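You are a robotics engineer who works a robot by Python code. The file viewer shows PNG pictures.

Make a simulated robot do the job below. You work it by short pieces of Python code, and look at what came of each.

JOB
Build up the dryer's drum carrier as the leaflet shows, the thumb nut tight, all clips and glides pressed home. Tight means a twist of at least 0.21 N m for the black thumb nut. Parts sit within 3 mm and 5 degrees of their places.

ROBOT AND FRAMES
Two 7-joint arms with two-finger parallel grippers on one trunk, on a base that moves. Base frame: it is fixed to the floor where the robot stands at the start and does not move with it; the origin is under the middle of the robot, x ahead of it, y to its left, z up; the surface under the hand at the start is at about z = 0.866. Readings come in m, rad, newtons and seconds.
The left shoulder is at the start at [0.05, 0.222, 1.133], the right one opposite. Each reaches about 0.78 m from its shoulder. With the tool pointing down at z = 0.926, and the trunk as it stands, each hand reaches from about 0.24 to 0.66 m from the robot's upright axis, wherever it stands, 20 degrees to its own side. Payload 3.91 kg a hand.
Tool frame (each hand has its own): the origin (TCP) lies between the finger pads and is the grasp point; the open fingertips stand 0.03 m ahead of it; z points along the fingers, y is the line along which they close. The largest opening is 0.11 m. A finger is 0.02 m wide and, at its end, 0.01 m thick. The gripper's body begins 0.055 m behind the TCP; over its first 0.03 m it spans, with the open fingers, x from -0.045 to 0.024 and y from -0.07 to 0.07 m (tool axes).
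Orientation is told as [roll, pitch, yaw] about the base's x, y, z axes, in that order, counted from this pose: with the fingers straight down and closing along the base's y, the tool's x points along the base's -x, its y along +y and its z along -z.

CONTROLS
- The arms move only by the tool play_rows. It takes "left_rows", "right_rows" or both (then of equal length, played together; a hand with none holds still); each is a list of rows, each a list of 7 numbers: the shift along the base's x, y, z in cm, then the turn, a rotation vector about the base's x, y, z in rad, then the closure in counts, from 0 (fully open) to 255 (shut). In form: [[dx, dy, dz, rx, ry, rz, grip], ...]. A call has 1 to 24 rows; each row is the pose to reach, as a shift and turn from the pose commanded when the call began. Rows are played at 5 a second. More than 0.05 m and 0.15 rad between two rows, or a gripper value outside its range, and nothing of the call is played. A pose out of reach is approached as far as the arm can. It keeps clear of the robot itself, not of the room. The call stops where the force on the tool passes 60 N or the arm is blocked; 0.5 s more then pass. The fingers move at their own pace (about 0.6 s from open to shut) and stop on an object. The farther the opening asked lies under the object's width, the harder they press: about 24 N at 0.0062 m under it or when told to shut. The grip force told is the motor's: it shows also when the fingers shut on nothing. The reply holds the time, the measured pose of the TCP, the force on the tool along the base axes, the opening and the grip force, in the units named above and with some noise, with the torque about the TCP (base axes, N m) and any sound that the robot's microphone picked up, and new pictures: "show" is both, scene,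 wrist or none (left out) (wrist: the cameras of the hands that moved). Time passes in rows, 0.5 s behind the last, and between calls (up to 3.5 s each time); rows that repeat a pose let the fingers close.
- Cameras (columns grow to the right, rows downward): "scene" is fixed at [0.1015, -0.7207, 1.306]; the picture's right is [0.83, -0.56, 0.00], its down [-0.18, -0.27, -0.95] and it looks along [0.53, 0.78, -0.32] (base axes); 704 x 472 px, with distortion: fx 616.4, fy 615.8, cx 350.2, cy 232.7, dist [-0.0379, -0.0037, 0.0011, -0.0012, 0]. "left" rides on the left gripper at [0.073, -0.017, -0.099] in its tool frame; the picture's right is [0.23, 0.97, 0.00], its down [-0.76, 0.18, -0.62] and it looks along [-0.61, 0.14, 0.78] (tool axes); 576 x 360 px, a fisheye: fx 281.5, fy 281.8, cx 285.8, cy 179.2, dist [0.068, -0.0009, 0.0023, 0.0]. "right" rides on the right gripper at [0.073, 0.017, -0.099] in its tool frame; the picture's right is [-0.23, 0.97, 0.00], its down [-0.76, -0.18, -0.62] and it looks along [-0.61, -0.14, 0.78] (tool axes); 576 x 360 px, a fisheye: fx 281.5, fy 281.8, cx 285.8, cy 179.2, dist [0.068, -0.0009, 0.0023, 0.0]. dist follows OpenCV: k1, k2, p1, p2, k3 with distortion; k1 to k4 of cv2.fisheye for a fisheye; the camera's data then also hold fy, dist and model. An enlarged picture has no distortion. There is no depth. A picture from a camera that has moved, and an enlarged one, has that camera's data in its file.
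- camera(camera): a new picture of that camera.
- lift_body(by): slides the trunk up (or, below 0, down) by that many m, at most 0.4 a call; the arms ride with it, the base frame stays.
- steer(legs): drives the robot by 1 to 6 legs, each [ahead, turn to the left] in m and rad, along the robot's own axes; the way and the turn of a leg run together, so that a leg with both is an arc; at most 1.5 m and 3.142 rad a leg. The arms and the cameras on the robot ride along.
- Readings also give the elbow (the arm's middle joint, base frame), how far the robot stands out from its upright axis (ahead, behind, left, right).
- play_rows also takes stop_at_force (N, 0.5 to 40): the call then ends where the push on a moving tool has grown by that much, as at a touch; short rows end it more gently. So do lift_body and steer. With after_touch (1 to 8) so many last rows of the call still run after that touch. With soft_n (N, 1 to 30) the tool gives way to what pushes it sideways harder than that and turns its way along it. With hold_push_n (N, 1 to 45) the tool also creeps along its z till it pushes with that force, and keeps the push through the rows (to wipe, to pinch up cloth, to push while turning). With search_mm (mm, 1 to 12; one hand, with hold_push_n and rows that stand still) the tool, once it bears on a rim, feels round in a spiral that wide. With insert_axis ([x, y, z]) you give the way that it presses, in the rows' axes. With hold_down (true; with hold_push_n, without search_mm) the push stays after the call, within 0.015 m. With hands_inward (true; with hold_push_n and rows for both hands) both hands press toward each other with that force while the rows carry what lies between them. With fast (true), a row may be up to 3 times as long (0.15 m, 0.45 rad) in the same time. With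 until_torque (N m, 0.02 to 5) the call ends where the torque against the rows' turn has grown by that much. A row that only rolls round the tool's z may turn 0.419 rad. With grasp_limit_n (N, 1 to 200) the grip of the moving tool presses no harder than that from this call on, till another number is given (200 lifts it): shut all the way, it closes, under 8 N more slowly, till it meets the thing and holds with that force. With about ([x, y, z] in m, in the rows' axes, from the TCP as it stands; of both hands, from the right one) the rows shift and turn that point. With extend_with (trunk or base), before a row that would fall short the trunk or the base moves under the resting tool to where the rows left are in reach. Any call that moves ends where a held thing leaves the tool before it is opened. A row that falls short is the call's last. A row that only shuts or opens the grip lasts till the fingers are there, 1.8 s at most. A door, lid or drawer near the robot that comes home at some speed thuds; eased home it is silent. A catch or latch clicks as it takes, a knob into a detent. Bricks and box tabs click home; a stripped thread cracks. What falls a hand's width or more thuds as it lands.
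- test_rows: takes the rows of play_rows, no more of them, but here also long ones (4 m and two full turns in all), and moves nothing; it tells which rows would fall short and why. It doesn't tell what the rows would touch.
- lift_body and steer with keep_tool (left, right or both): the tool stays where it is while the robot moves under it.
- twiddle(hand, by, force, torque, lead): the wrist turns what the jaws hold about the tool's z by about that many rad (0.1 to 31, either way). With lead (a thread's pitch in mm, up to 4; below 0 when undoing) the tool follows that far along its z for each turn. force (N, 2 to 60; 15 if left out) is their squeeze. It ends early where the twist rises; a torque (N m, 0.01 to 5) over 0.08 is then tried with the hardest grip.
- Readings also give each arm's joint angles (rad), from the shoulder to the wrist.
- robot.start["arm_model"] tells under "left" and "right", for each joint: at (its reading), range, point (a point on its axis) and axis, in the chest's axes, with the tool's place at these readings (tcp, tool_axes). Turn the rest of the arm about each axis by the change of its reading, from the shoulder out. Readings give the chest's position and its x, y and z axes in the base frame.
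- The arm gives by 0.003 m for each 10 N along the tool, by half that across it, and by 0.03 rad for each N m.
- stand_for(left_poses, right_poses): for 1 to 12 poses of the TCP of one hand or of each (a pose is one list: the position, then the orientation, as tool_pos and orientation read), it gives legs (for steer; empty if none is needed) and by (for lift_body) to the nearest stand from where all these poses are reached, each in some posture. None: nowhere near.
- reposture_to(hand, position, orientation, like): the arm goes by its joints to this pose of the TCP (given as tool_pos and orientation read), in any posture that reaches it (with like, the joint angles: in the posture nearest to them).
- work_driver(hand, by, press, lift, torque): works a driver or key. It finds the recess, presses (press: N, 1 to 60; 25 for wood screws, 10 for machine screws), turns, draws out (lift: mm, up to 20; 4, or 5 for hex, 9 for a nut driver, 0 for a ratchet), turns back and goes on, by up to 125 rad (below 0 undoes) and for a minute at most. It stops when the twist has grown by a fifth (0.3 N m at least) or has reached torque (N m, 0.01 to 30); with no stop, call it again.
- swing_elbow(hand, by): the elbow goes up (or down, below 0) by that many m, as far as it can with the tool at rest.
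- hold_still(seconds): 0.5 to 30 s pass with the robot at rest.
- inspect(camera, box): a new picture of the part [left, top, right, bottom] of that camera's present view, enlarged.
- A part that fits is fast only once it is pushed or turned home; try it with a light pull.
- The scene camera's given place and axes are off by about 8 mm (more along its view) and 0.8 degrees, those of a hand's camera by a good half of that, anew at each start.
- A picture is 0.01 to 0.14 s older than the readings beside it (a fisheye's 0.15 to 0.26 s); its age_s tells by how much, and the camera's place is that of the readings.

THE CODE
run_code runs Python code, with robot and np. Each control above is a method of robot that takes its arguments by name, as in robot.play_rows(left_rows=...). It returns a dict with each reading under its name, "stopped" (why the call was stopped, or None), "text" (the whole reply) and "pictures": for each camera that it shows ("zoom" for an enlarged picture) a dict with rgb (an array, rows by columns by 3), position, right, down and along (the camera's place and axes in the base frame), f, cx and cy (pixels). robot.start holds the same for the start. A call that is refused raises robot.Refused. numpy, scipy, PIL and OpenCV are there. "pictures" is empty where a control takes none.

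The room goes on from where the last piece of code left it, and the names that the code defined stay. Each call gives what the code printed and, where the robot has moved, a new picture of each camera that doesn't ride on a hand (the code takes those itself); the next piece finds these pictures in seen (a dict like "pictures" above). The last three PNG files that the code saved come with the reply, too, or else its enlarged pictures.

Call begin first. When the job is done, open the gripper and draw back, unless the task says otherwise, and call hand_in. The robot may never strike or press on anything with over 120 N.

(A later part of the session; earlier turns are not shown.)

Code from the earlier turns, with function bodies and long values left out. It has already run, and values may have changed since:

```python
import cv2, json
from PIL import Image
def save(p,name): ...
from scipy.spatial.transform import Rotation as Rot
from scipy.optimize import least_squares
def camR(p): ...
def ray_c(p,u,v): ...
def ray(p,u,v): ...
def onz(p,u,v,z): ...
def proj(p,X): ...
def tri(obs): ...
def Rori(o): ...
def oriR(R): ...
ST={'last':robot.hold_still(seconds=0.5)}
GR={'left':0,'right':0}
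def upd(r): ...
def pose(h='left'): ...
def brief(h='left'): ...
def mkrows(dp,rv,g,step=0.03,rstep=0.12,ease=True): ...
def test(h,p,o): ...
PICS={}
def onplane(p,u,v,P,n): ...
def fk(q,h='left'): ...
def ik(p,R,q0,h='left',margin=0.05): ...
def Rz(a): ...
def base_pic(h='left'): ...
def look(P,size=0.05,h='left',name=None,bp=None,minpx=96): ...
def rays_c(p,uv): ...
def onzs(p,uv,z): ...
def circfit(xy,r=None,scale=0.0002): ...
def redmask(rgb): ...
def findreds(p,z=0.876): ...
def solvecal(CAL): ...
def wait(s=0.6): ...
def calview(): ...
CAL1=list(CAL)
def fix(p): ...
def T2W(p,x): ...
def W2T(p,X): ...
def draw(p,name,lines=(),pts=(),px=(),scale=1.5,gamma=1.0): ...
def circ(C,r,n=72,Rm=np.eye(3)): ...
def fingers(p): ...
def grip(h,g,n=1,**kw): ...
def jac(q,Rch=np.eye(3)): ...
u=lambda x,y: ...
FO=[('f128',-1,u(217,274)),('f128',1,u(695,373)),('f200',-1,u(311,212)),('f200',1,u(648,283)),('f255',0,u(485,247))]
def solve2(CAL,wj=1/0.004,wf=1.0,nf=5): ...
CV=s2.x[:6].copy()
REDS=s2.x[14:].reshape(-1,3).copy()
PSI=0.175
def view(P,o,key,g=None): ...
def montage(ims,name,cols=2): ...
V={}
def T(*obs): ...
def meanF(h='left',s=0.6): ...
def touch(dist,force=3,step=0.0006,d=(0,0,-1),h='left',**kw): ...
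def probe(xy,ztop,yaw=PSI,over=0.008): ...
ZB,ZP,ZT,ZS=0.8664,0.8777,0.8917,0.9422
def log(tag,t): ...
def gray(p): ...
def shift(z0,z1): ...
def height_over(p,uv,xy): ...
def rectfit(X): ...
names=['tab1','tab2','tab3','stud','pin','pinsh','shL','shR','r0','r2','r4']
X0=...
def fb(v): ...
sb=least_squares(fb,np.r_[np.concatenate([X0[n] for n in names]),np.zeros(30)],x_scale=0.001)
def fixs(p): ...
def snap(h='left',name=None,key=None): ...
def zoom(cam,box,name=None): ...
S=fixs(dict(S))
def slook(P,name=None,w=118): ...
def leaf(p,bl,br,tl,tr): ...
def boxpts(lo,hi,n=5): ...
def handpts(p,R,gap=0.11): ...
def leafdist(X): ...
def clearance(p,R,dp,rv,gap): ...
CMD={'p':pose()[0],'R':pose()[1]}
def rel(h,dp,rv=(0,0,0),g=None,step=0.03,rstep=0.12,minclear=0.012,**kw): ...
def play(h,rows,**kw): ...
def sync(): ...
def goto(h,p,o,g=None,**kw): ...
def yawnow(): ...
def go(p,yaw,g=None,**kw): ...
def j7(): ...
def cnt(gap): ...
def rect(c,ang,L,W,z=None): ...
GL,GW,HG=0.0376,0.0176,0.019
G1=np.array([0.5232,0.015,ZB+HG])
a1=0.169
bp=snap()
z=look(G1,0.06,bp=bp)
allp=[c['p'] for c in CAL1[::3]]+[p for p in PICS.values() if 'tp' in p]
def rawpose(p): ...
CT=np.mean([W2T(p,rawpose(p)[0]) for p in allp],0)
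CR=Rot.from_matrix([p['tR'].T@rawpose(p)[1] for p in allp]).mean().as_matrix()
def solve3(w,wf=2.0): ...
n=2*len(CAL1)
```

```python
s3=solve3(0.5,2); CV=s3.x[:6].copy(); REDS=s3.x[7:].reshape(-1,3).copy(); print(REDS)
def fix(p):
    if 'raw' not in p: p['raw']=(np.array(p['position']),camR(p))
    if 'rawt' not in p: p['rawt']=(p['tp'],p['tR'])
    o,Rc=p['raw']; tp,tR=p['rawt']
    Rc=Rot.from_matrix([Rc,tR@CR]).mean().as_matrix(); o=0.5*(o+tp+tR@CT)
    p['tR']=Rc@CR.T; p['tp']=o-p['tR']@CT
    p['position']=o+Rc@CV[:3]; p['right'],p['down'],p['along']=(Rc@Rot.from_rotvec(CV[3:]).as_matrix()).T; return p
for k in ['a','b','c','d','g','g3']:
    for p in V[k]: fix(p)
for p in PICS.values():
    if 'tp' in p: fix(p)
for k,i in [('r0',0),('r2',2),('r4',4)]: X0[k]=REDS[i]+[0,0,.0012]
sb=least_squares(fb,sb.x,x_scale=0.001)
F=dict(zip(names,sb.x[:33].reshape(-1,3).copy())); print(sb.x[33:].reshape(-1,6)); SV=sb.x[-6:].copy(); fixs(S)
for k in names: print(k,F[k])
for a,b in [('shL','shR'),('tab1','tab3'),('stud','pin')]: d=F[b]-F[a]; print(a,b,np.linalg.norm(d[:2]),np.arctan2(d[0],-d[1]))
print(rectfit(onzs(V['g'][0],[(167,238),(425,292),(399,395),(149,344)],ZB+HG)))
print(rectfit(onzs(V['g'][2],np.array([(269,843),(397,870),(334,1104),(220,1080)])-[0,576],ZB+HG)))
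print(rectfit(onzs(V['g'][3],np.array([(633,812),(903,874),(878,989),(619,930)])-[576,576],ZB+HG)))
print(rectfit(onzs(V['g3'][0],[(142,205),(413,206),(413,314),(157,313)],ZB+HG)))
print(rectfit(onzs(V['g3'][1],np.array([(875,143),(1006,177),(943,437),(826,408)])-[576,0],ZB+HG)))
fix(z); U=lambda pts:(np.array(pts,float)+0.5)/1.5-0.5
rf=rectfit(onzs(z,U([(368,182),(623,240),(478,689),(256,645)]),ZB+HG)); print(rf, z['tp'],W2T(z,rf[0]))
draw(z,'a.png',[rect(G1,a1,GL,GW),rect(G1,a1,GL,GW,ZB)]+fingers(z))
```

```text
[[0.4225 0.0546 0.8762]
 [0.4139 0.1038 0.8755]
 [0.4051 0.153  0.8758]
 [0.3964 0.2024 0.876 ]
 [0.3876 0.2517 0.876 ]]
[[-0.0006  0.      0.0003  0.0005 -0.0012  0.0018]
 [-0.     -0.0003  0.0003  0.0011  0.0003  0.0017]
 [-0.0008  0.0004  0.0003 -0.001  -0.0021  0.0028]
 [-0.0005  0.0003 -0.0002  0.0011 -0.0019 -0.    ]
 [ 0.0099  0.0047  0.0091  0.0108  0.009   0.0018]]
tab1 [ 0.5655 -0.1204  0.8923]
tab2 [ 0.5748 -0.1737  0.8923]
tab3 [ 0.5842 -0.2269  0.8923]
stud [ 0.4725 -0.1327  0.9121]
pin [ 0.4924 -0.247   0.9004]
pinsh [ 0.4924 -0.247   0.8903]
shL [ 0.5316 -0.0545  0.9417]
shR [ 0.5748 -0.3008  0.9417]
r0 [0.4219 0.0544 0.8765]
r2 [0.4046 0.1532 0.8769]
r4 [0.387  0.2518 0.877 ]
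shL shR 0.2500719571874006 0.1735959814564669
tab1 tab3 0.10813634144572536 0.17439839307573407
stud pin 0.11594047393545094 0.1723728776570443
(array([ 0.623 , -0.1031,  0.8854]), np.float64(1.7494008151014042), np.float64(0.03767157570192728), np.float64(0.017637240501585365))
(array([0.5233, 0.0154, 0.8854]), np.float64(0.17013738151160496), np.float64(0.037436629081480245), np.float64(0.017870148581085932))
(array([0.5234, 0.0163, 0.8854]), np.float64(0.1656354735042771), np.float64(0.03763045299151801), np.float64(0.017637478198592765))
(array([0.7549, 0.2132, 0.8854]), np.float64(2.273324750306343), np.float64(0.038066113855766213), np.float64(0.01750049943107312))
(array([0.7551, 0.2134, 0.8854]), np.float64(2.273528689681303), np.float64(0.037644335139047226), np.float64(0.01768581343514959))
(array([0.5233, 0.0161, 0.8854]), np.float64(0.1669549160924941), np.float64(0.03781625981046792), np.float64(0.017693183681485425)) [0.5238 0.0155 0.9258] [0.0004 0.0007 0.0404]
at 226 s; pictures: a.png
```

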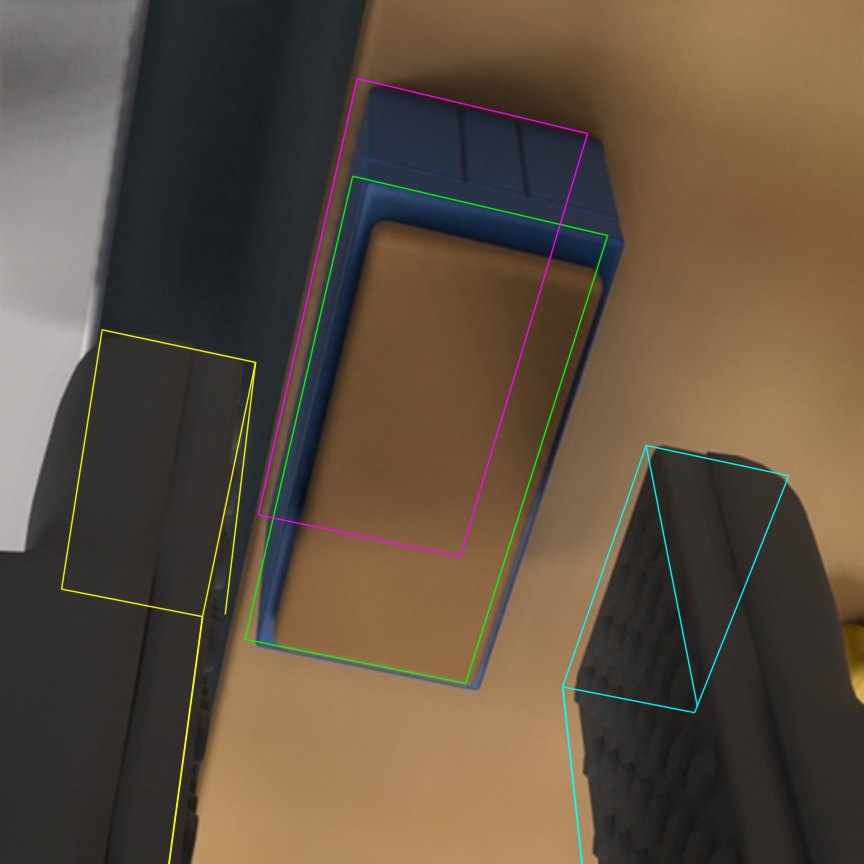

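```python
PSI=0.1735
G1=rf[0].copy(); a1=0.167
def tp():
    p=snap(); return p['tp'],p['tR']
rel('left',[G1[0]-z['tp'][0],G1[1]-z['tp'][1],0.9034-z['tp'][2]],step=0.004,stop_at_force=6); wait(); brief()
grip('left',255); wait(); brief(); 
bp=snap(); z=look(G1,0.06,bp=bp); print(z['tp']); ZG=z['tp'][2]; draw(z,'a.png',[rect(G1,a1,GL,GW),rect(G1,a1,GL,GW,ZB)]+fingers(z))
rel('left',[0,0,0.02],step=0.005); rel('left',[0,0,0.075]); wait(); brief()
bp=snap(); z2=look(T2W(bp,[0,0,0.02]),0.06,bp=bp); draw(z2,'b.png',fingers(z2)); PICS['h']=z2
```

```text
left pos [0.5225, 0.0142, 0.9023] ori [0.0, 0.0, 0.173] F [0.6, -0.1, -0.1] gap 0.0264 gf 0.1 stop None
left pos [0.5225, 0.0142, 0.9023] ori [0.0, 0.0, 0.173] F [0.2, -0.3, -0.5] gap 0.0173 gf 23.7 stop None
[0.5225 0.0142 0.9023]
left pos [0.5225, 0.0165, 0.9968] ori [0.0, 0.0, 0.173] F [0.8, 0.2, -0.7] gap 0.0173 gf 23.7 stop None
at 232 s; pictures: scene, a.png, b.png
```

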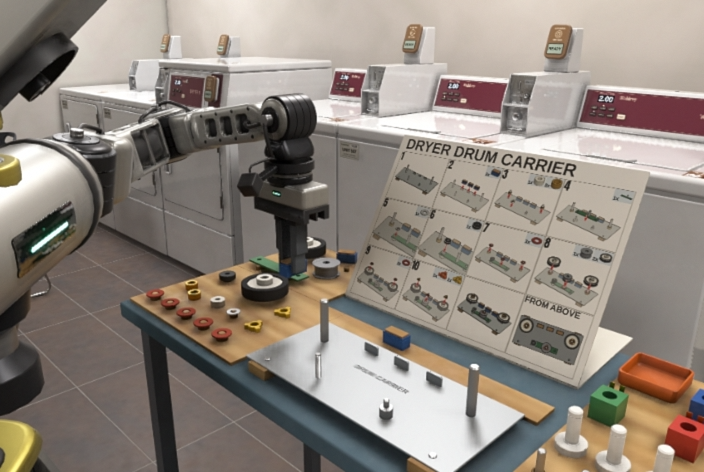

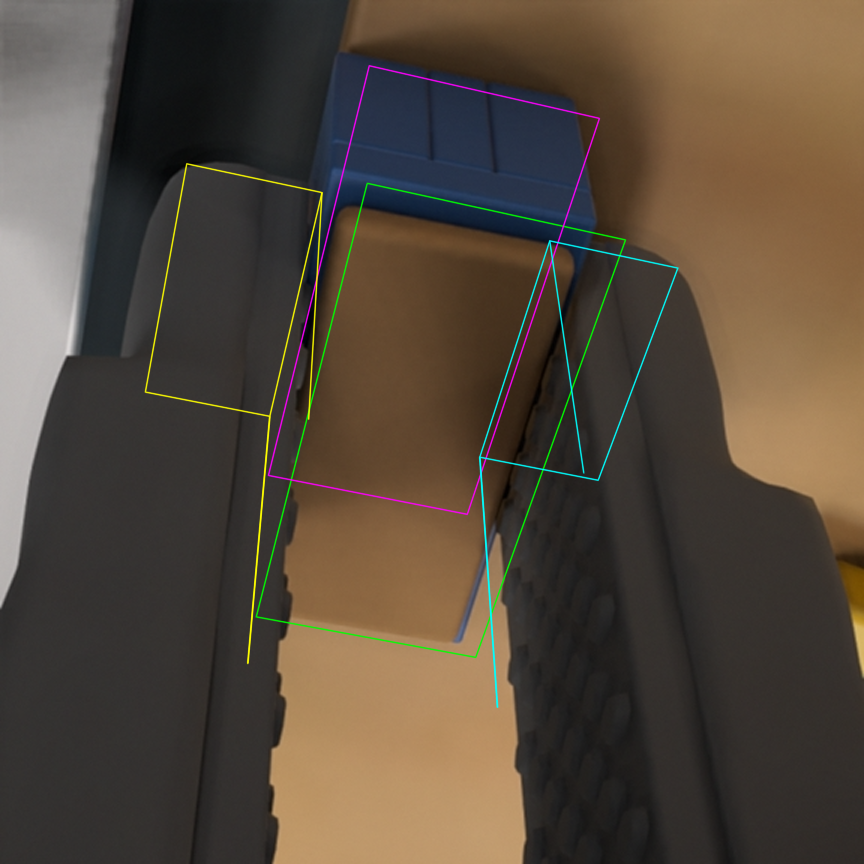

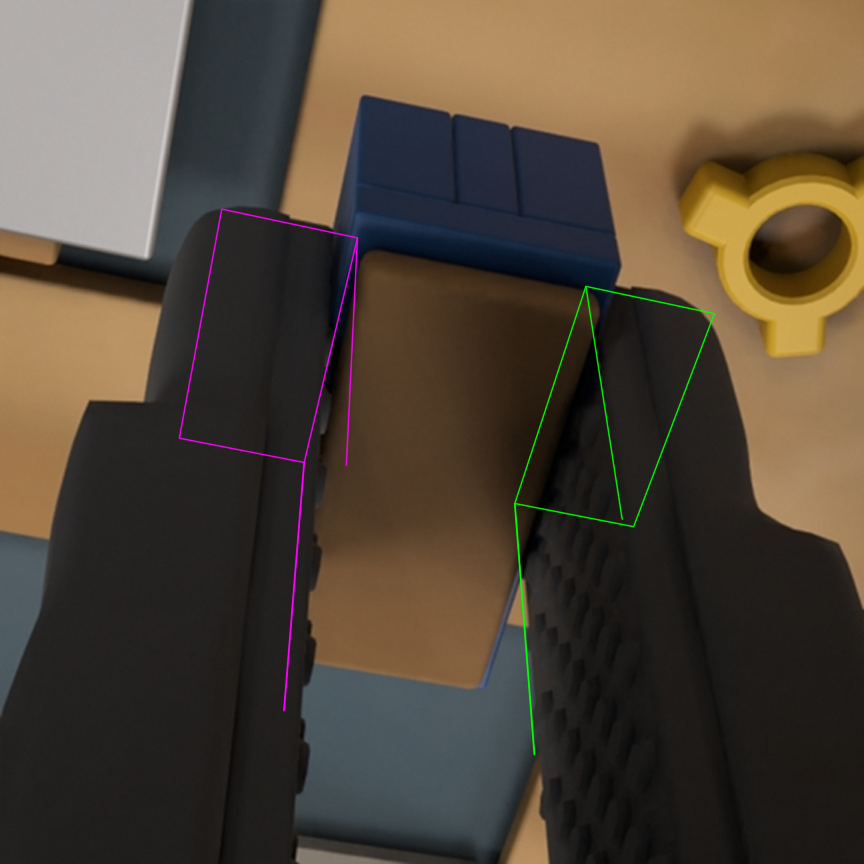

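```python
def ontool(p,uv,zt):
    d=rays_c(p,uv)@camR(p).T@p['tR']; o=W2T(p,p['position']); return o+d*((zt-o[2])/d[:,2])[:,None]
zb=ZG-ZB; z2=PICS['h']
bq=ontool(z2,U([(363,96),(598,143)]),zb); tq=ontool(z2,U([(621,266),(485,687)]),zb-HG); print(bq,np.linalg.norm(bq[0]-bq[1]),tq,np.linalg.norm(tq[0]-tq[1]))
HOLD=np.array([bq[:,0].mean()-GL/2,bq[:,1].mean(),zb]); print(HOLD)
def tabwire(c):
    c=np.array(c); e=np.array([np.sin(PSI),-np.cos(PSI),0]); f=np.array([np.cos(PSI),np.sin(PSI),0]); c=np.array([c[0],c[1],0])
    out=[]
    for s_ in (1,-1):
        out.append([c+a*e+s_*0.0015*f+[0,0,h] for a,h in [(-.012,ZP),(-.012,ZT-.0015),(-.0105,ZT+.0004),(.0105,ZT+.0004),(.012,ZT-.0015),(.012,ZP),(-.012,ZP)]])
    return [np.array(out[0]+out[1])]
def place_pose(tgt,zbot,yaw):
    R=Rori([0,0,yaw]); return np.array([tgt[0],tgt[1],zbot])-R@HOLD
YG=PSI+np.pi/2
P=place_pose(F['tab1'],ZT+0.022,YG)
go([P[0],P[1],1.0],YG); go(P,YG); wait(); brief()
def glidewire(p):
    return [T2W(p,HOLD+np.array([[a*GL/2,b*GW/2,0] for a,b in [(-1,-1),(1,-1),(1,1),(-1,1),(-1,-1)]]))]
bp=snap(); z=look(F['tab1']+[0.003,-0.015,0],0.07,bp=bp); draw(z,'a.png',tabwire(F['tab1'])+tabwire(F['tab2'])+glidewire(z)); print(T2W(z,HOLD)-F['tab1'],oriR(z['tR']))
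slook(F['tab1']+[0,0,0.015],'b.png')
```

```text
[[ 0.0181 -0.0101  0.0359]
 [ 0.0185  0.0075  0.0359]] 0.017629099075837564 [[ 0.0184  0.0076  0.0169]
 [-0.0187  0.0081  0.0169]] 0.037073760863597274
[-0.0005 -0.0013  0.0359]
left pos [0.5624, -0.1205, 0.9497] ori [-0.005, 0.002, 1.745] F [-0.4, 0.0, 0.1] gap 0.0173 gf 23.9 stop None
[-0.0017  0.0006  0.0215] [-0.005  0.002  1.745]
at 237 s; pictures: scene, a.png, b.png
```

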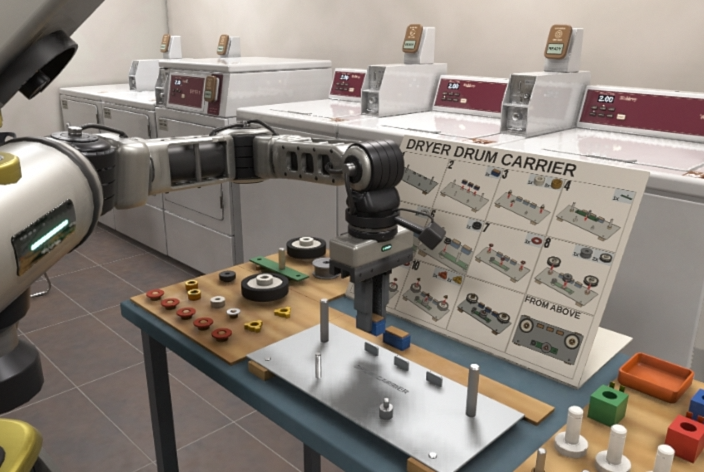

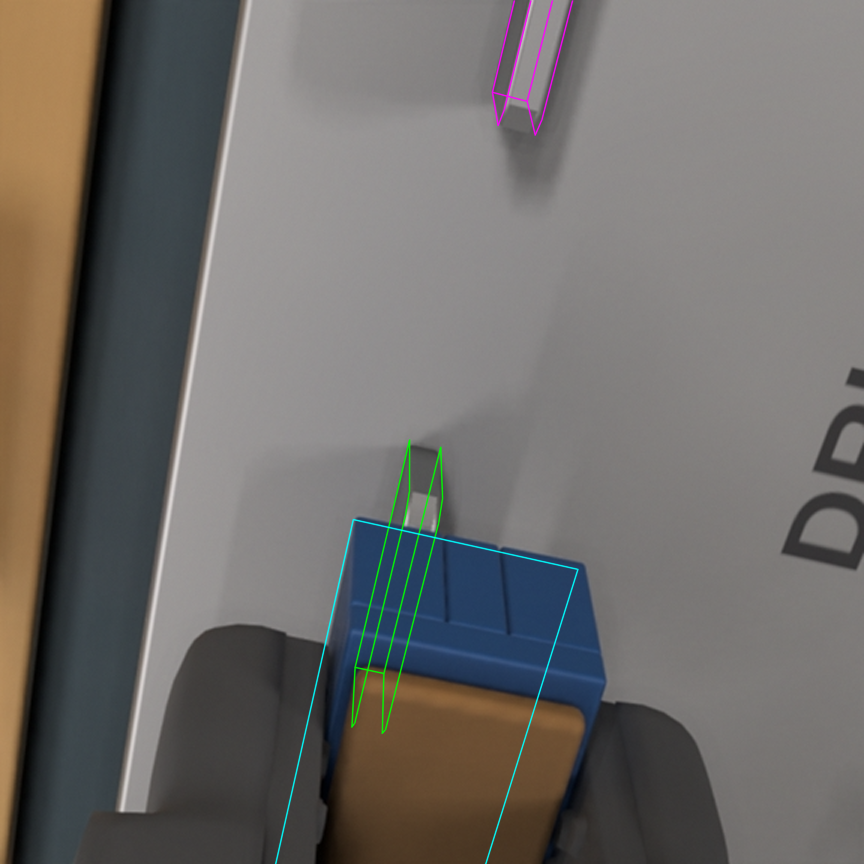

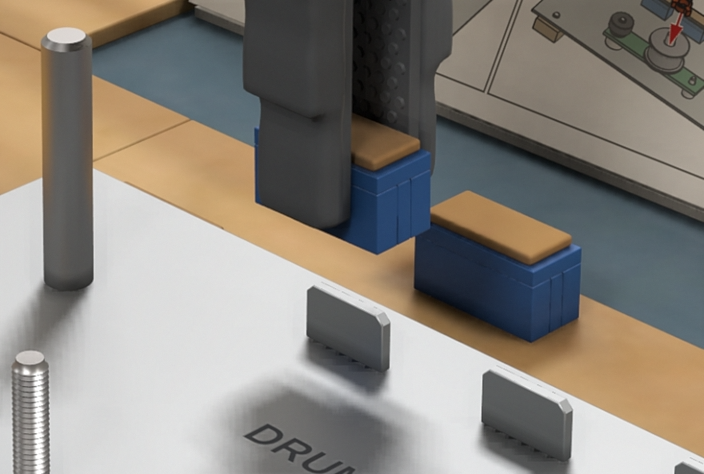

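```python
def est():
    wait(0.5); p=snap(); return p
def servo(tgt,zbot,tol=0.0004,n=7,off=(0,0),verbose=True):
    t=np.array([tgt[0]+off[0],tgt[1]+off[1],zbot]); hist=[]
    for i in range(n+1):
        p=est(); e=t-T2W(p,HOLD); hist.append((e*1000).round(1).tolist())
        if (np.linalg.norm(e[:2])<tol and abs(e[2])<0.001) or i==n: break
        if abs(e[2])<0.0007: e[2]=0
        rel('left',e*(1 if i==0 else 0.7),step=0.004)
    if verbose: print('servo',hist)
    return p
HOLD[1]+=0.00035
go(place_pose(F['tab1'],ZT+0.005,YG)+[0.001,0,0],YG,step=0.005)
bp=servo(F['tab1'],ZT+0.0025)
z=look(F['tab1']+[0.003,-0.025,0],0.06,bp=bp); draw(z,'a.png',tabwire(F['tab1'])+tabwire(F['tab2'])+glidewire(z)); print(oriR(z['tR']))
zs=slook(F['tab1']+[0,0,0.005]); draw(zs,'b.png',tabwire(F['tab1'])+tabwire(F['tab2'])+glidewire(z))
```

```text
servo [[-1.8, 0.6, -2.2], [0.4, -0.6, 0.1], [-1.0, 0.5, 0.2], [0.2, -0.3, 0.0]]
[-0.005  0.002  1.745]
at 241 s; pictures: scene, a.png, b.png
```

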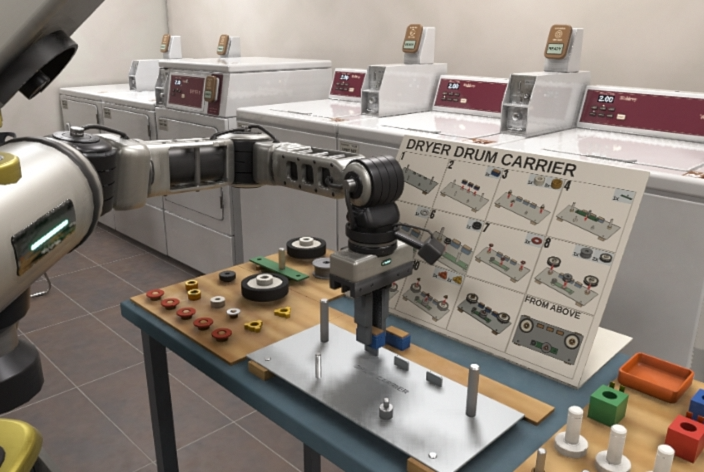

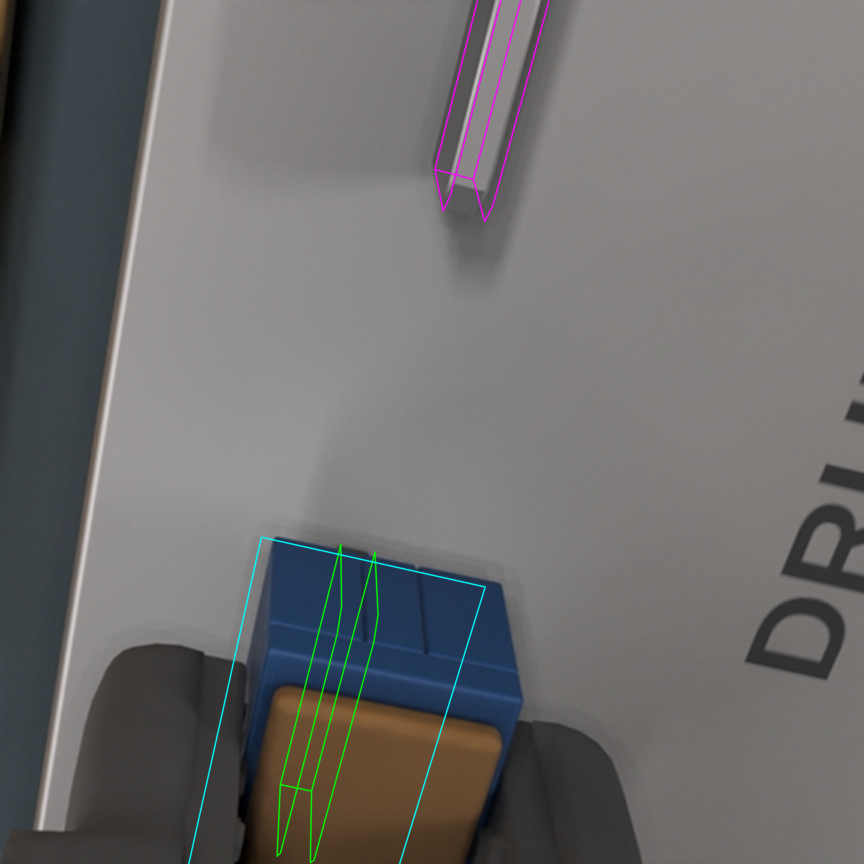

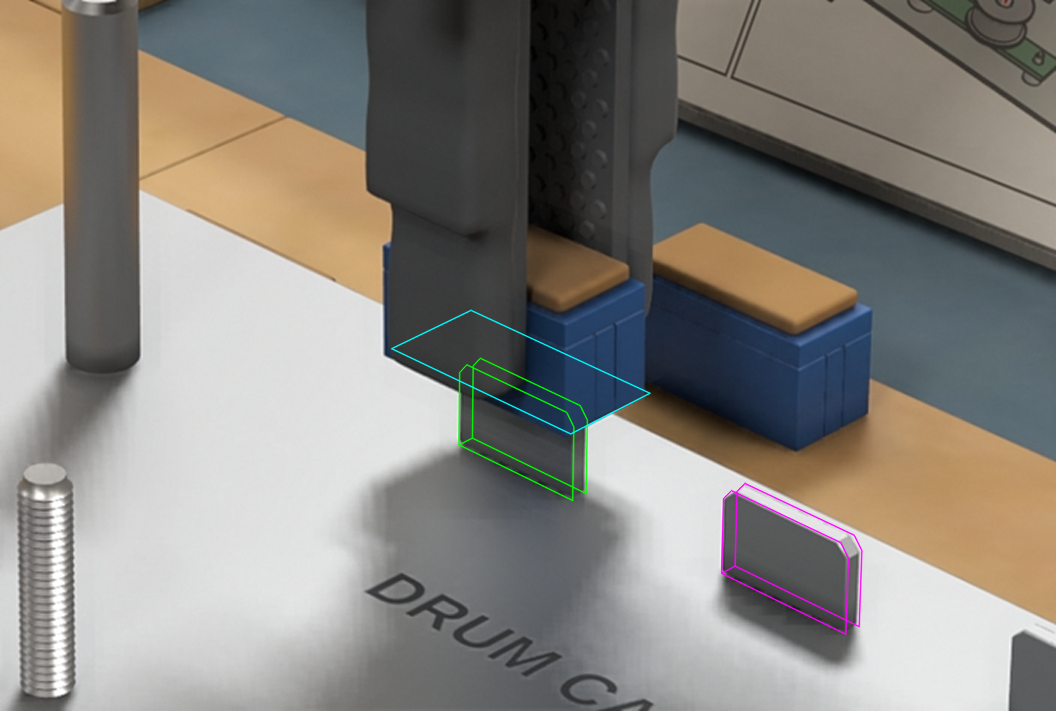

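```python
bp=snap(); z3=look(T2W(bp,[0,0,0.02]),0.06,bp=bp); print([ (q['f'],q['cx'],q['cy']) for q in (z2,z3,z)])
im=cv2.addWeighted(z2['rgb'],0.5,z3['rgb'],0.5,0); Image.fromarray(cv2.resize((255*(im/255.)**0.7).astype(np.uint8),None,fx=1.5,fy=1.5)).save('a.png')
draw(z3,'b.png',glidewire(z3)+fingers(z3),gamma=0.7)
print(ontool(z,U([(275,537),(500,583)]),zb))
print(W2T(z,z['position']),W2T(z2,z2['position']),W2T(z3,z3['position']))
```

```text
[(1233.7, 263.3, 418.7), (1233.7, 263.3, 418.7), (1185.0, 203.6, 699.2)]
[[ 0.0186 -0.0087  0.0359]
 [ 0.0189  0.0089  0.0359]]
[ 0.0712 -0.0175 -0.0933] [ 0.0707 -0.019  -0.0931] [ 0.0712 -0.0175 -0.0933]
at 241 s; pictures: a.png, b.png
```

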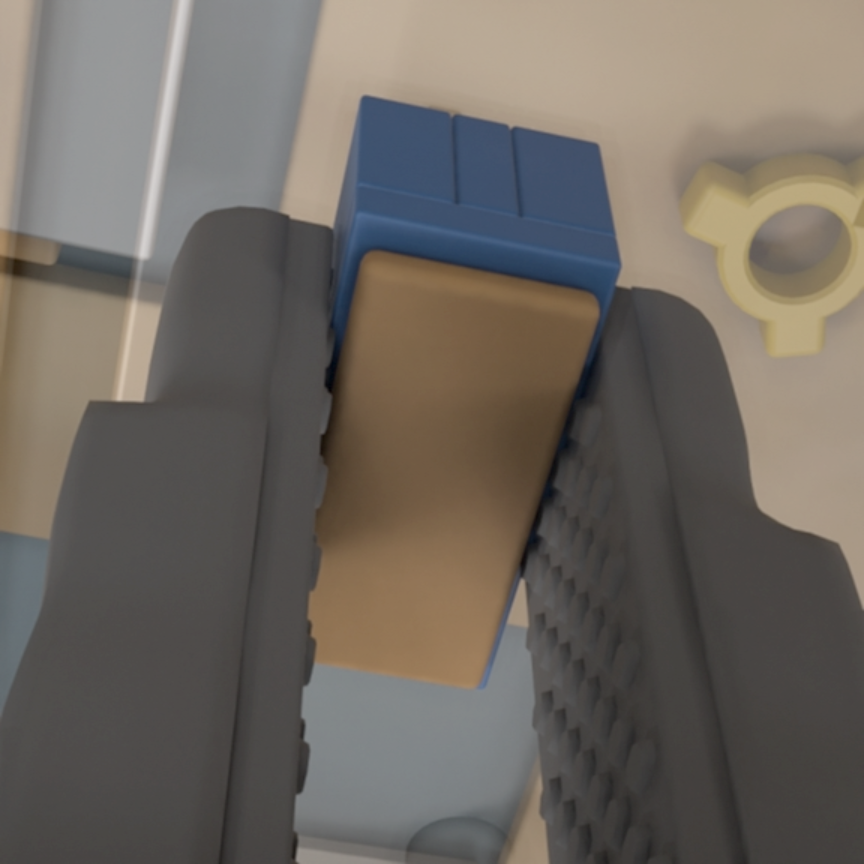

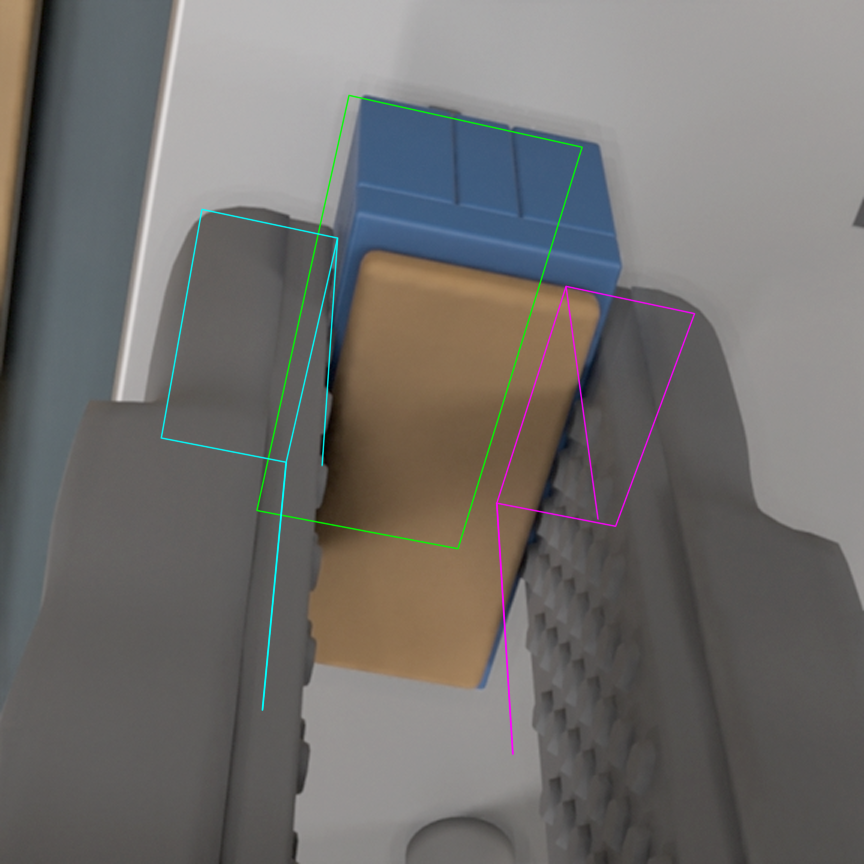

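```python
def look(P,size=0.05,h='left',name=None,bp=None,minpx=96):
    bp=bp or snap(h); P=np.array(P,float)
    uv=proj(bp,P)[0]; d=np.linalg.norm(P-bp['position'])
    w=max(minpx,size/d*bp['f']); H,W=bp['rgb'].shape[:2]
    x0=np.clip(uv[0]-w/2,0,W-w); y0=np.clip(uv[1]-w/2,0,H-w)
    return zoom(h,[round(x0),round(y0),round(x0+w),round(y0+w)],name)
fix(z2); fix(z3); fix(z)
bq=ontool(z2,U([(363,96),(598,143)]),zb); tq=ontool(z2,U([(621,266),(485,687)]),zb-HG); print(bq,np.linalg.norm(bq[0]-bq[1]),tq)
HOLD=np.array([(bq[:,0].mean()-GL/2+tq[:,0].mean())/2,bq[:,1].mean(),zb]); print(HOLD)
bp=servo(F['tab1'],ZT+0.002)
z=look(F['tab1']+[0.003,-0.025,0],0.06,bp=bp); draw(z,'a.png',tabwire(F['tab1'])+tabwire(F['tab2'])+glidewire(z)); print(oriR(z['tR']))
zs=slook(F['tab1']+[0,0,0.005]); draw(zs,'b.png',tabwire(F['tab1'])+tabwire(F['tab2'])+glidewire(z))
```

```text
[[ 0.0178 -0.0092  0.0359]
 [ 0.0182  0.0084  0.0359]] 0.01762665577633661 [[ 0.018   0.0085  0.0169]
 [-0.019   0.009   0.0169]]
[-0.0006 -0.0004  0.0359]
servo [[0.8, -0.4, -0.4], [0.2, -0.4, -0.7], [0.1, -0.5, -0.7], [0.1, -0.5, -0.7], [-0.7, 1.2, -0.5], [0.8, 0.4, -0.2], [0.8, -0.9, 0.7], [0.7, -1.1, -0.1]]
[-0.0041  0.0018  1.7441]
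at 248 s; pictures: scene, a.png, b.png
```

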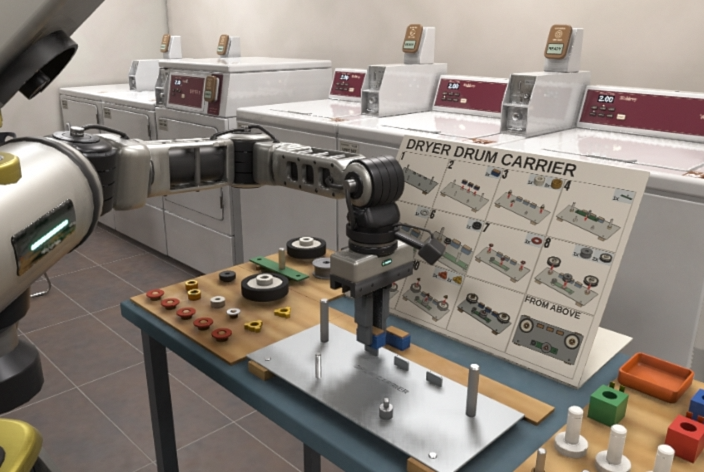

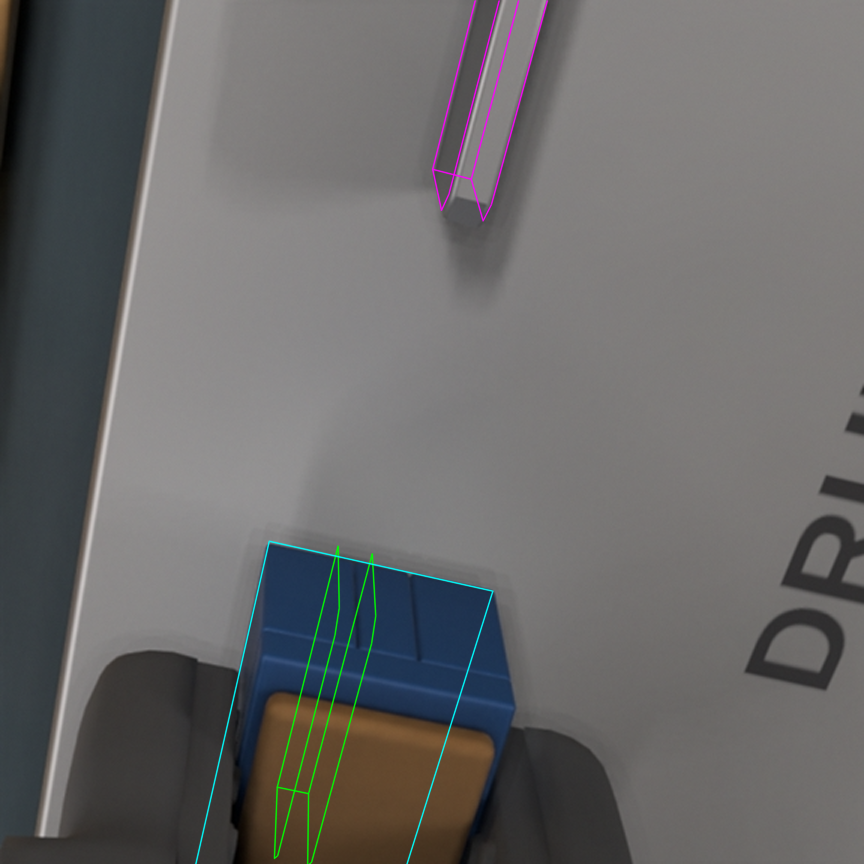

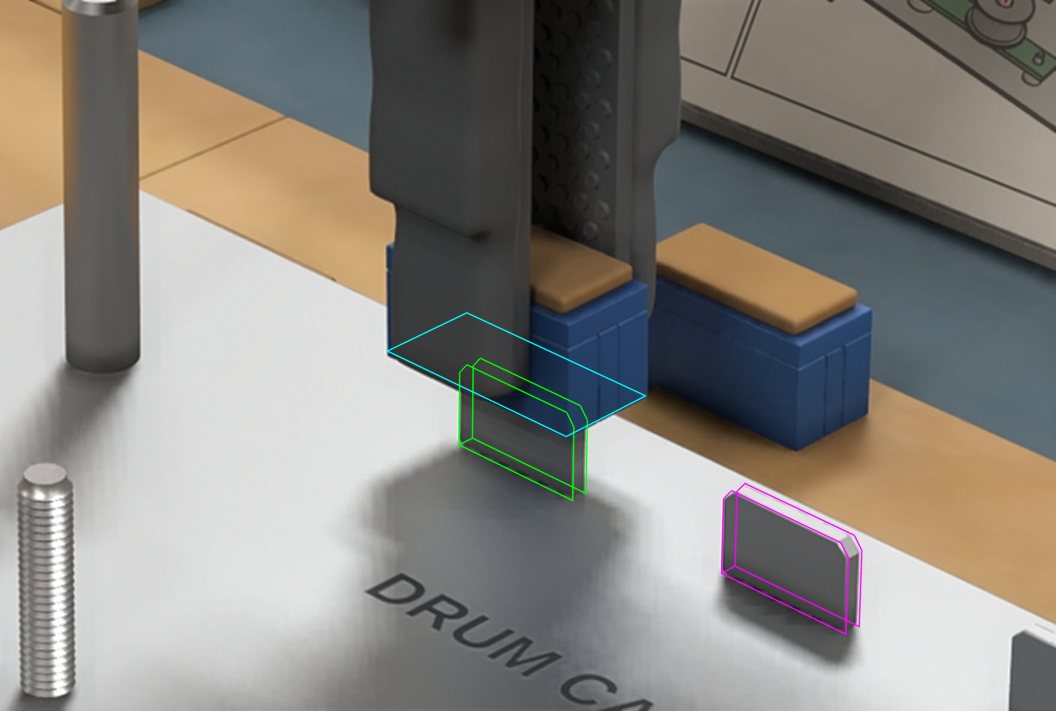

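```python
def state(tgt=None):
    F_=meanF(s=0.8); p=snap(); h=T2W(p,HOLD)
    print('bottom z %.4f'%h[2],'dxy',((h-tgt)[:2]*1000).round(1) if tgt is not None else h[:2],'F',F_,'T',ST['last']['left_torque'],'gap',ST['last']['left_finger_gap'],'ori',oriR(p['tR']).round(3)); return p
rel('left',[0.0003,-0.0002,0])
r=touch(0.018,6); print(r['stopped']); bp=state(F['tab1'])
zs=slook(F['tab1']+[0,0,0.005]); draw(zs,'b.png',tabwire(F['tab1'])+tabwire(F['tab2'])+glidewire(bp))
```

```text
>> heard: snap
None
bottom z 0.8783 dxy [0.5 0.2] F [-1.06  0.94  3.01] T [0.17, 0.06, 0.03] gap 0.0173 ori [-0.003 -0.005  1.746]
at 256 s; pictures: scene, b.png
```

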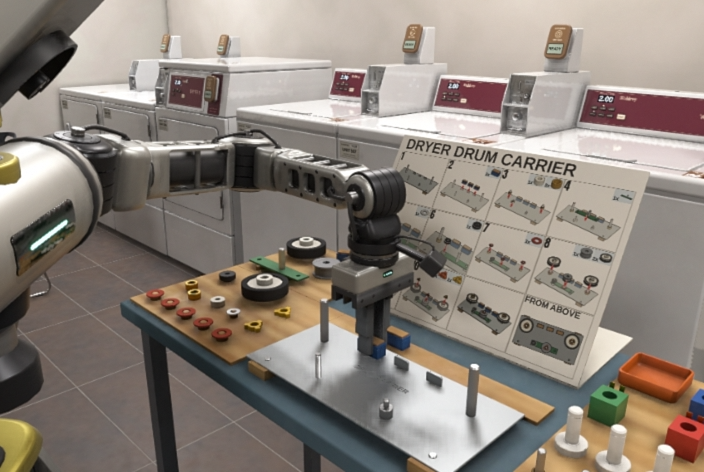

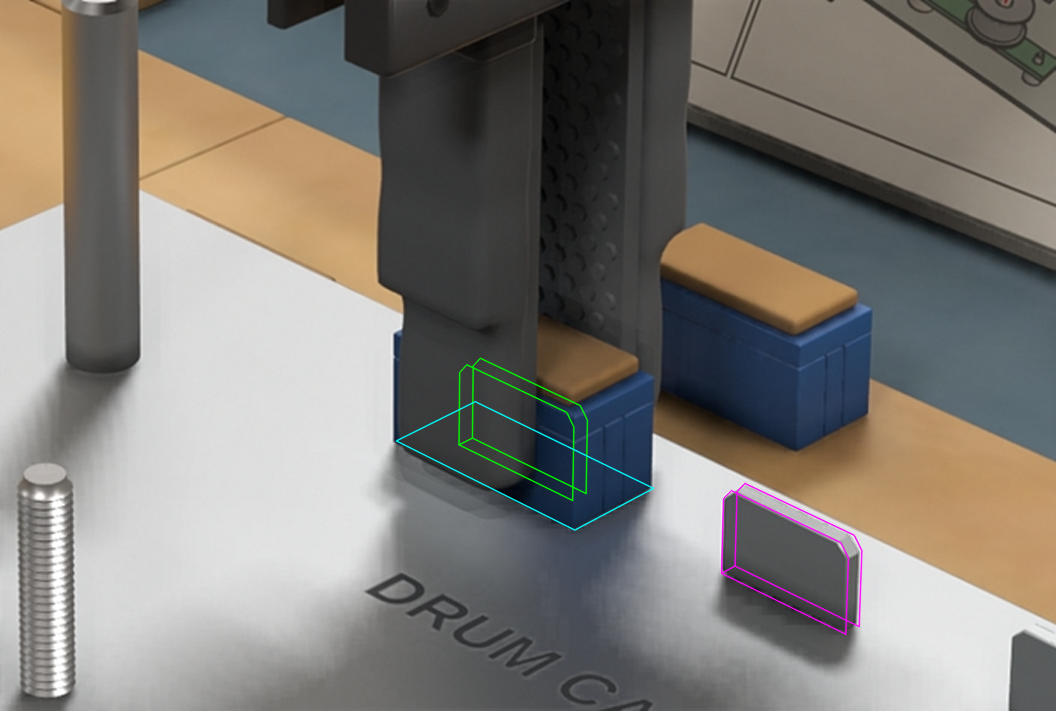

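```python
r=touch(0.008,15,step=0.0005); print(r['stopped']); bp=state(F['tab1'])
r=touch(0.004,3,step=0.0003,d=(0,0,1)); print(r['stopped'],r['left_force']); bp=state(F['tab1'])
r=touch(0.008,12,step=0.0005); print(r['stopped']); bp=state(F['tab1'])
grip('left',cnt(0.027)); rel('left',[0,0,0.03],step=0.006); rel('left',[0,0,0.06]); wait()
zs=slook(F['tab1']+[0,0,0.0]); draw(zs,'b.png',[rect(F['tab1'],YG,GL,GW,ZP),rect(F['tab1'],YG,GL,GW,ZP+HG)])
```

```text
stopped in row 16 (left hand): the force on the tool changed by as much as was asked; the commanded pose now lies on the row's line, as far along as the tool got
bottom z 0.8789 dxy [-0.  -0.4] F [-2.12  1.46  2.77] T [0.06, 0.01, 0.05] gap 0.0173 ori [-0.004 -0.     1.745]
stopped in row 9 (left hand): the force on the tool changed by as much as was asked; the commanded pose now lies on the row's line, as far along as the tool got [-0.1, 0.2, 0.2]
bottom z 0.8789 dxy [ 0.1 -0.4] F [-1.62  0.88  0.38] T [0.02, 0.02, 0.0] gap 0.0173 ori [-0.003 -0.     1.745]
stopped in row 12 (left hand): the force on the tool changed by as much as was asked; the commanded pose now lies on the row's line, as far along as the tool got
bottom z 0.8790 dxy [ 0.1 -0.4] F [-2.31  1.51  0.26] T [0.03, 0.02, 0.07] gap 0.0173 ori [-0.003 -0.001  1.745]
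at 271 s; pictures: scene, b.png
```

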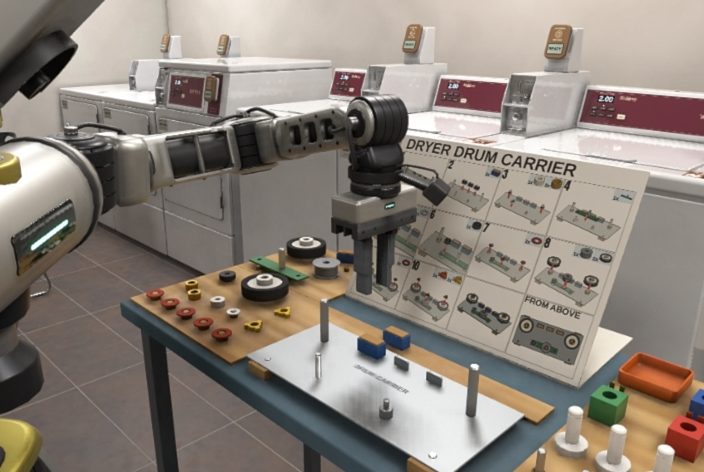

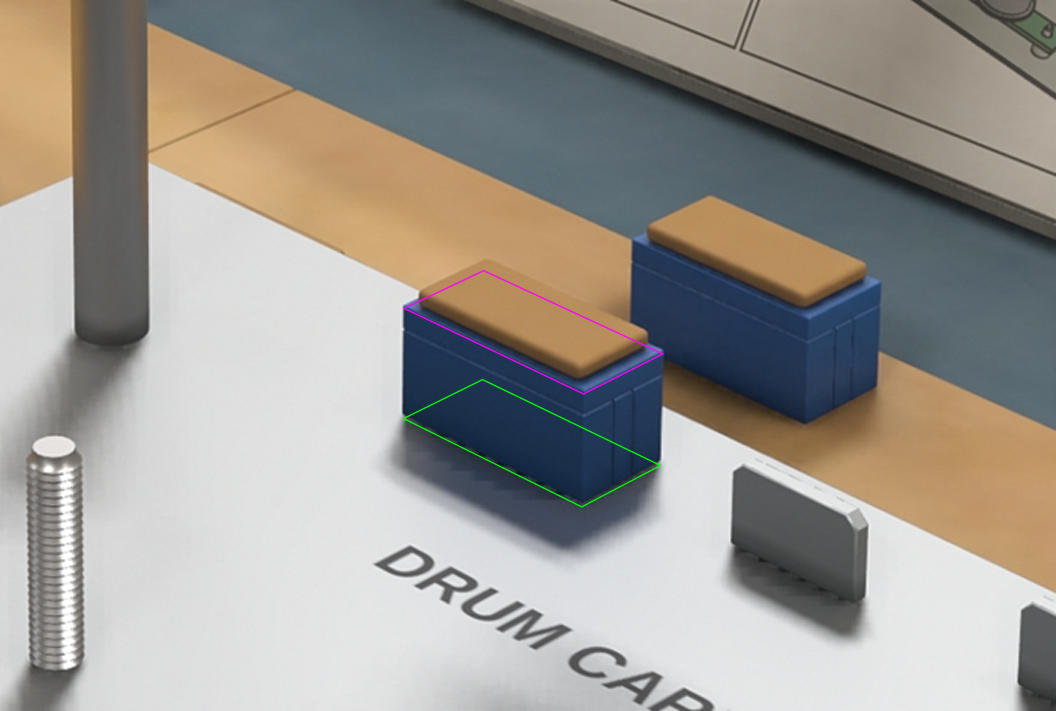

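```python
def pick(C,yaw,opening,ztip,hover=0.03,size=0.06,wire=None,lift=0.03,gforce=None,name='a.png'):
    global HOLD
    C=np.array(C,float)
    go([C[0],C[1],ztip+0.03+hover],yaw,g=cnt(opening))
    HOLD=np.array([0,-0.0004,0.03])
    p=servo(C,ztip+hover*0.6,tol=0.0007,n=3)
    r=rel('left',[0,0,ztip+0.0015-T2W(p,HOLD)[2]],step=0.003,stop_at_force=5)
    if r['stopped']: raise RuntimeError('touched on the way down')
    p=est(); e=np.array([C[0],C[1],ztip])-T2W(p,HOLD); print('at depth',(e*1000).round(1))
    e[:2]*=0.6; rel('left',e,step=0.001,stop_at_force=5)
    zs=[est()['tp'][2]]
    kw={} if gforce is None else dict(grasp_limit_n=gforce)
    grip('left',255,**kw); p=est(); zs.append(p['tp'][2]); brief(); print('tcp z',zs,'F',ST['last']['left_mean force'],'C in tool',W2T(p,C))
    ct=W2T(p,C)
    rel('left',[0,0,0.008],step=0.002); rel('left',[0,0,lift-0.008],step=0.008)
    return np.mean(zs),ct
G2=np.array([0.623,-0.1031,ZB+HG]); a2=1.7494
go([G2[0],G2[1],0.98],a2)
ZG,ct=pick(G2,a2,0.026,ZB+0.007,lift=0.06)
HOLD=np.array([ct[0],-0.0004,ZG-ZB]); print(HOLD)
go(place_pose(F['tab2'],ZT+0.03,YG),YG); go(place_pose(F['tab2'],ZT+0.022,YG),YG); bp=est()
z=look(F['tab2']+[0.002,-0.012,0],0.07,bp=bp); draw(z,'a.png',tabwire(F['tab2'])+tabwire(F['tab3'])+glidewire(z)); print(T2W(z,HOLD)-F['tab2'],oriR(z['tR']))
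```

```text
servo [[-0.2, -0.8, -11.5], [0.2, 1.8, -1.4], [0.0, -0.6, 0.8]]
at depth [-1.4 -0.8 -0.5]
left pos [0.624, -0.103, 0.9041] ori [0.003, 0.004, 1.746] F [-0.5, -0.4, 0.6] gap 0.0169 gf 24.1 stop None
tcp z [np.float64(0.9042810348276142), np.float64(0.9042337176817412)] F [0.04, 0.07, -0.12] C in tool [-0.0007  0.0009  0.0188]
[-0.0007 -0.0004  0.0379]
[-0.0004 -0.0009  0.022 ] [-0.0023 -0.0001  1.7459]
at 285 s; pictures: scene, a.png
```

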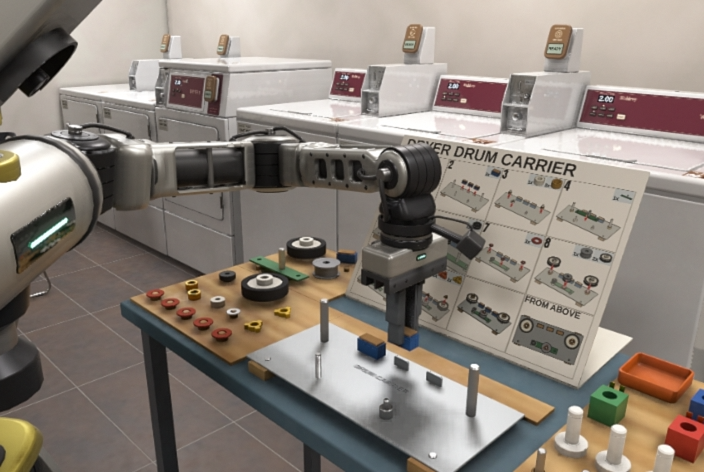

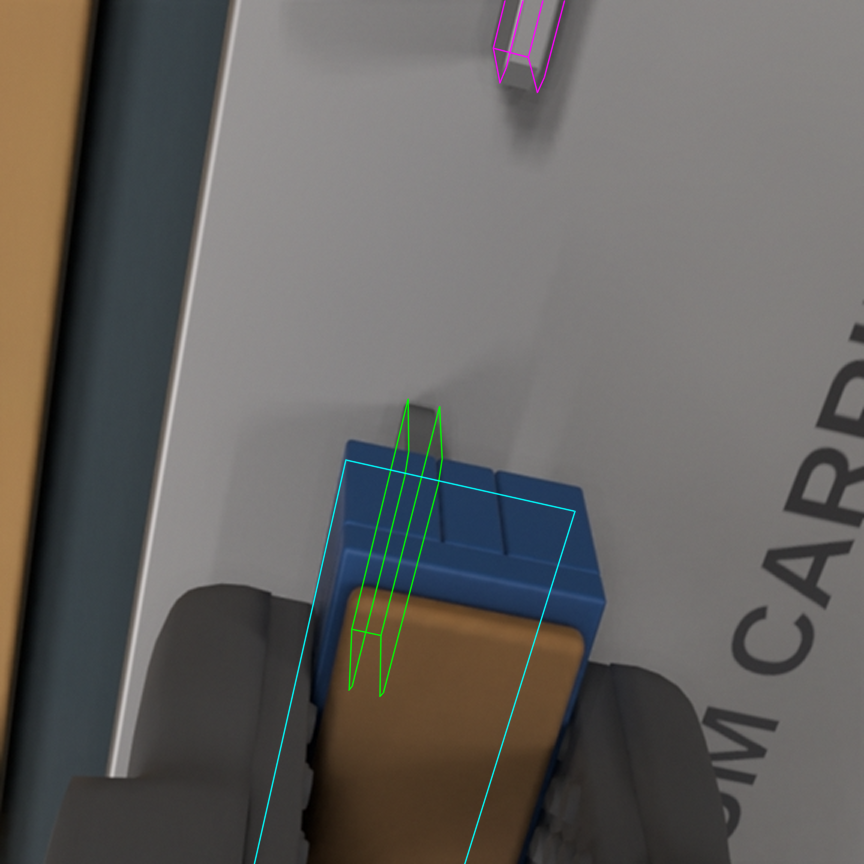

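```python
bq=ontool(z,U([(348,440),(582,488)]),HOLD[2]); print(bq,np.linalg.norm(bq[0]-bq[1]))
tq=ontool(z,U([(343,548),(605,603)]),HOLD[2]-HG); print(tq,np.linalg.norm(tq[0]-tq[1]))
HOLD[0]=bq[:,0].mean()-GL/2; HOLD[1]=bq[:,1].mean(); print(HOLD)
go(place_pose(F['tab2'],ZT+0.005,YG),YG,step=0.005)
bp=servo(F['tab2'],ZT+0.002,tol=0.0005,n=5)
z=look(F['tab2']+[0.003,-0.025,0],0.06,bp=bp); draw(z,'a.png',tabwire(F['tab2'])+tabwire(F['tab3'])+glidewire(z)); print(oriR(z['tR']))
zs=slook(F['tab2']+[0,0,0.005]); draw(zs,'b.png',tabwire(F['tab2'])+tabwire(F['tab3'])+glidewire(z))
```

```text
[[ 0.0196 -0.0093  0.0379]
 [ 0.02    0.0084  0.0379]] 0.017757394449486617
[[ 0.0199 -0.0093  0.0189]
 [ 0.02    0.0084  0.0189]] 0.017755310045504846
[ 0.001  -0.0005  0.0379]
servo [[-1.2, 0.8, -2.6], [1.2, -0.6, 0.6], [0.4, -0.3, 0.8]]
[-0.0013 -0.0005  1.7453]
at 289 s; pictures: scene, a.png, b.png
```

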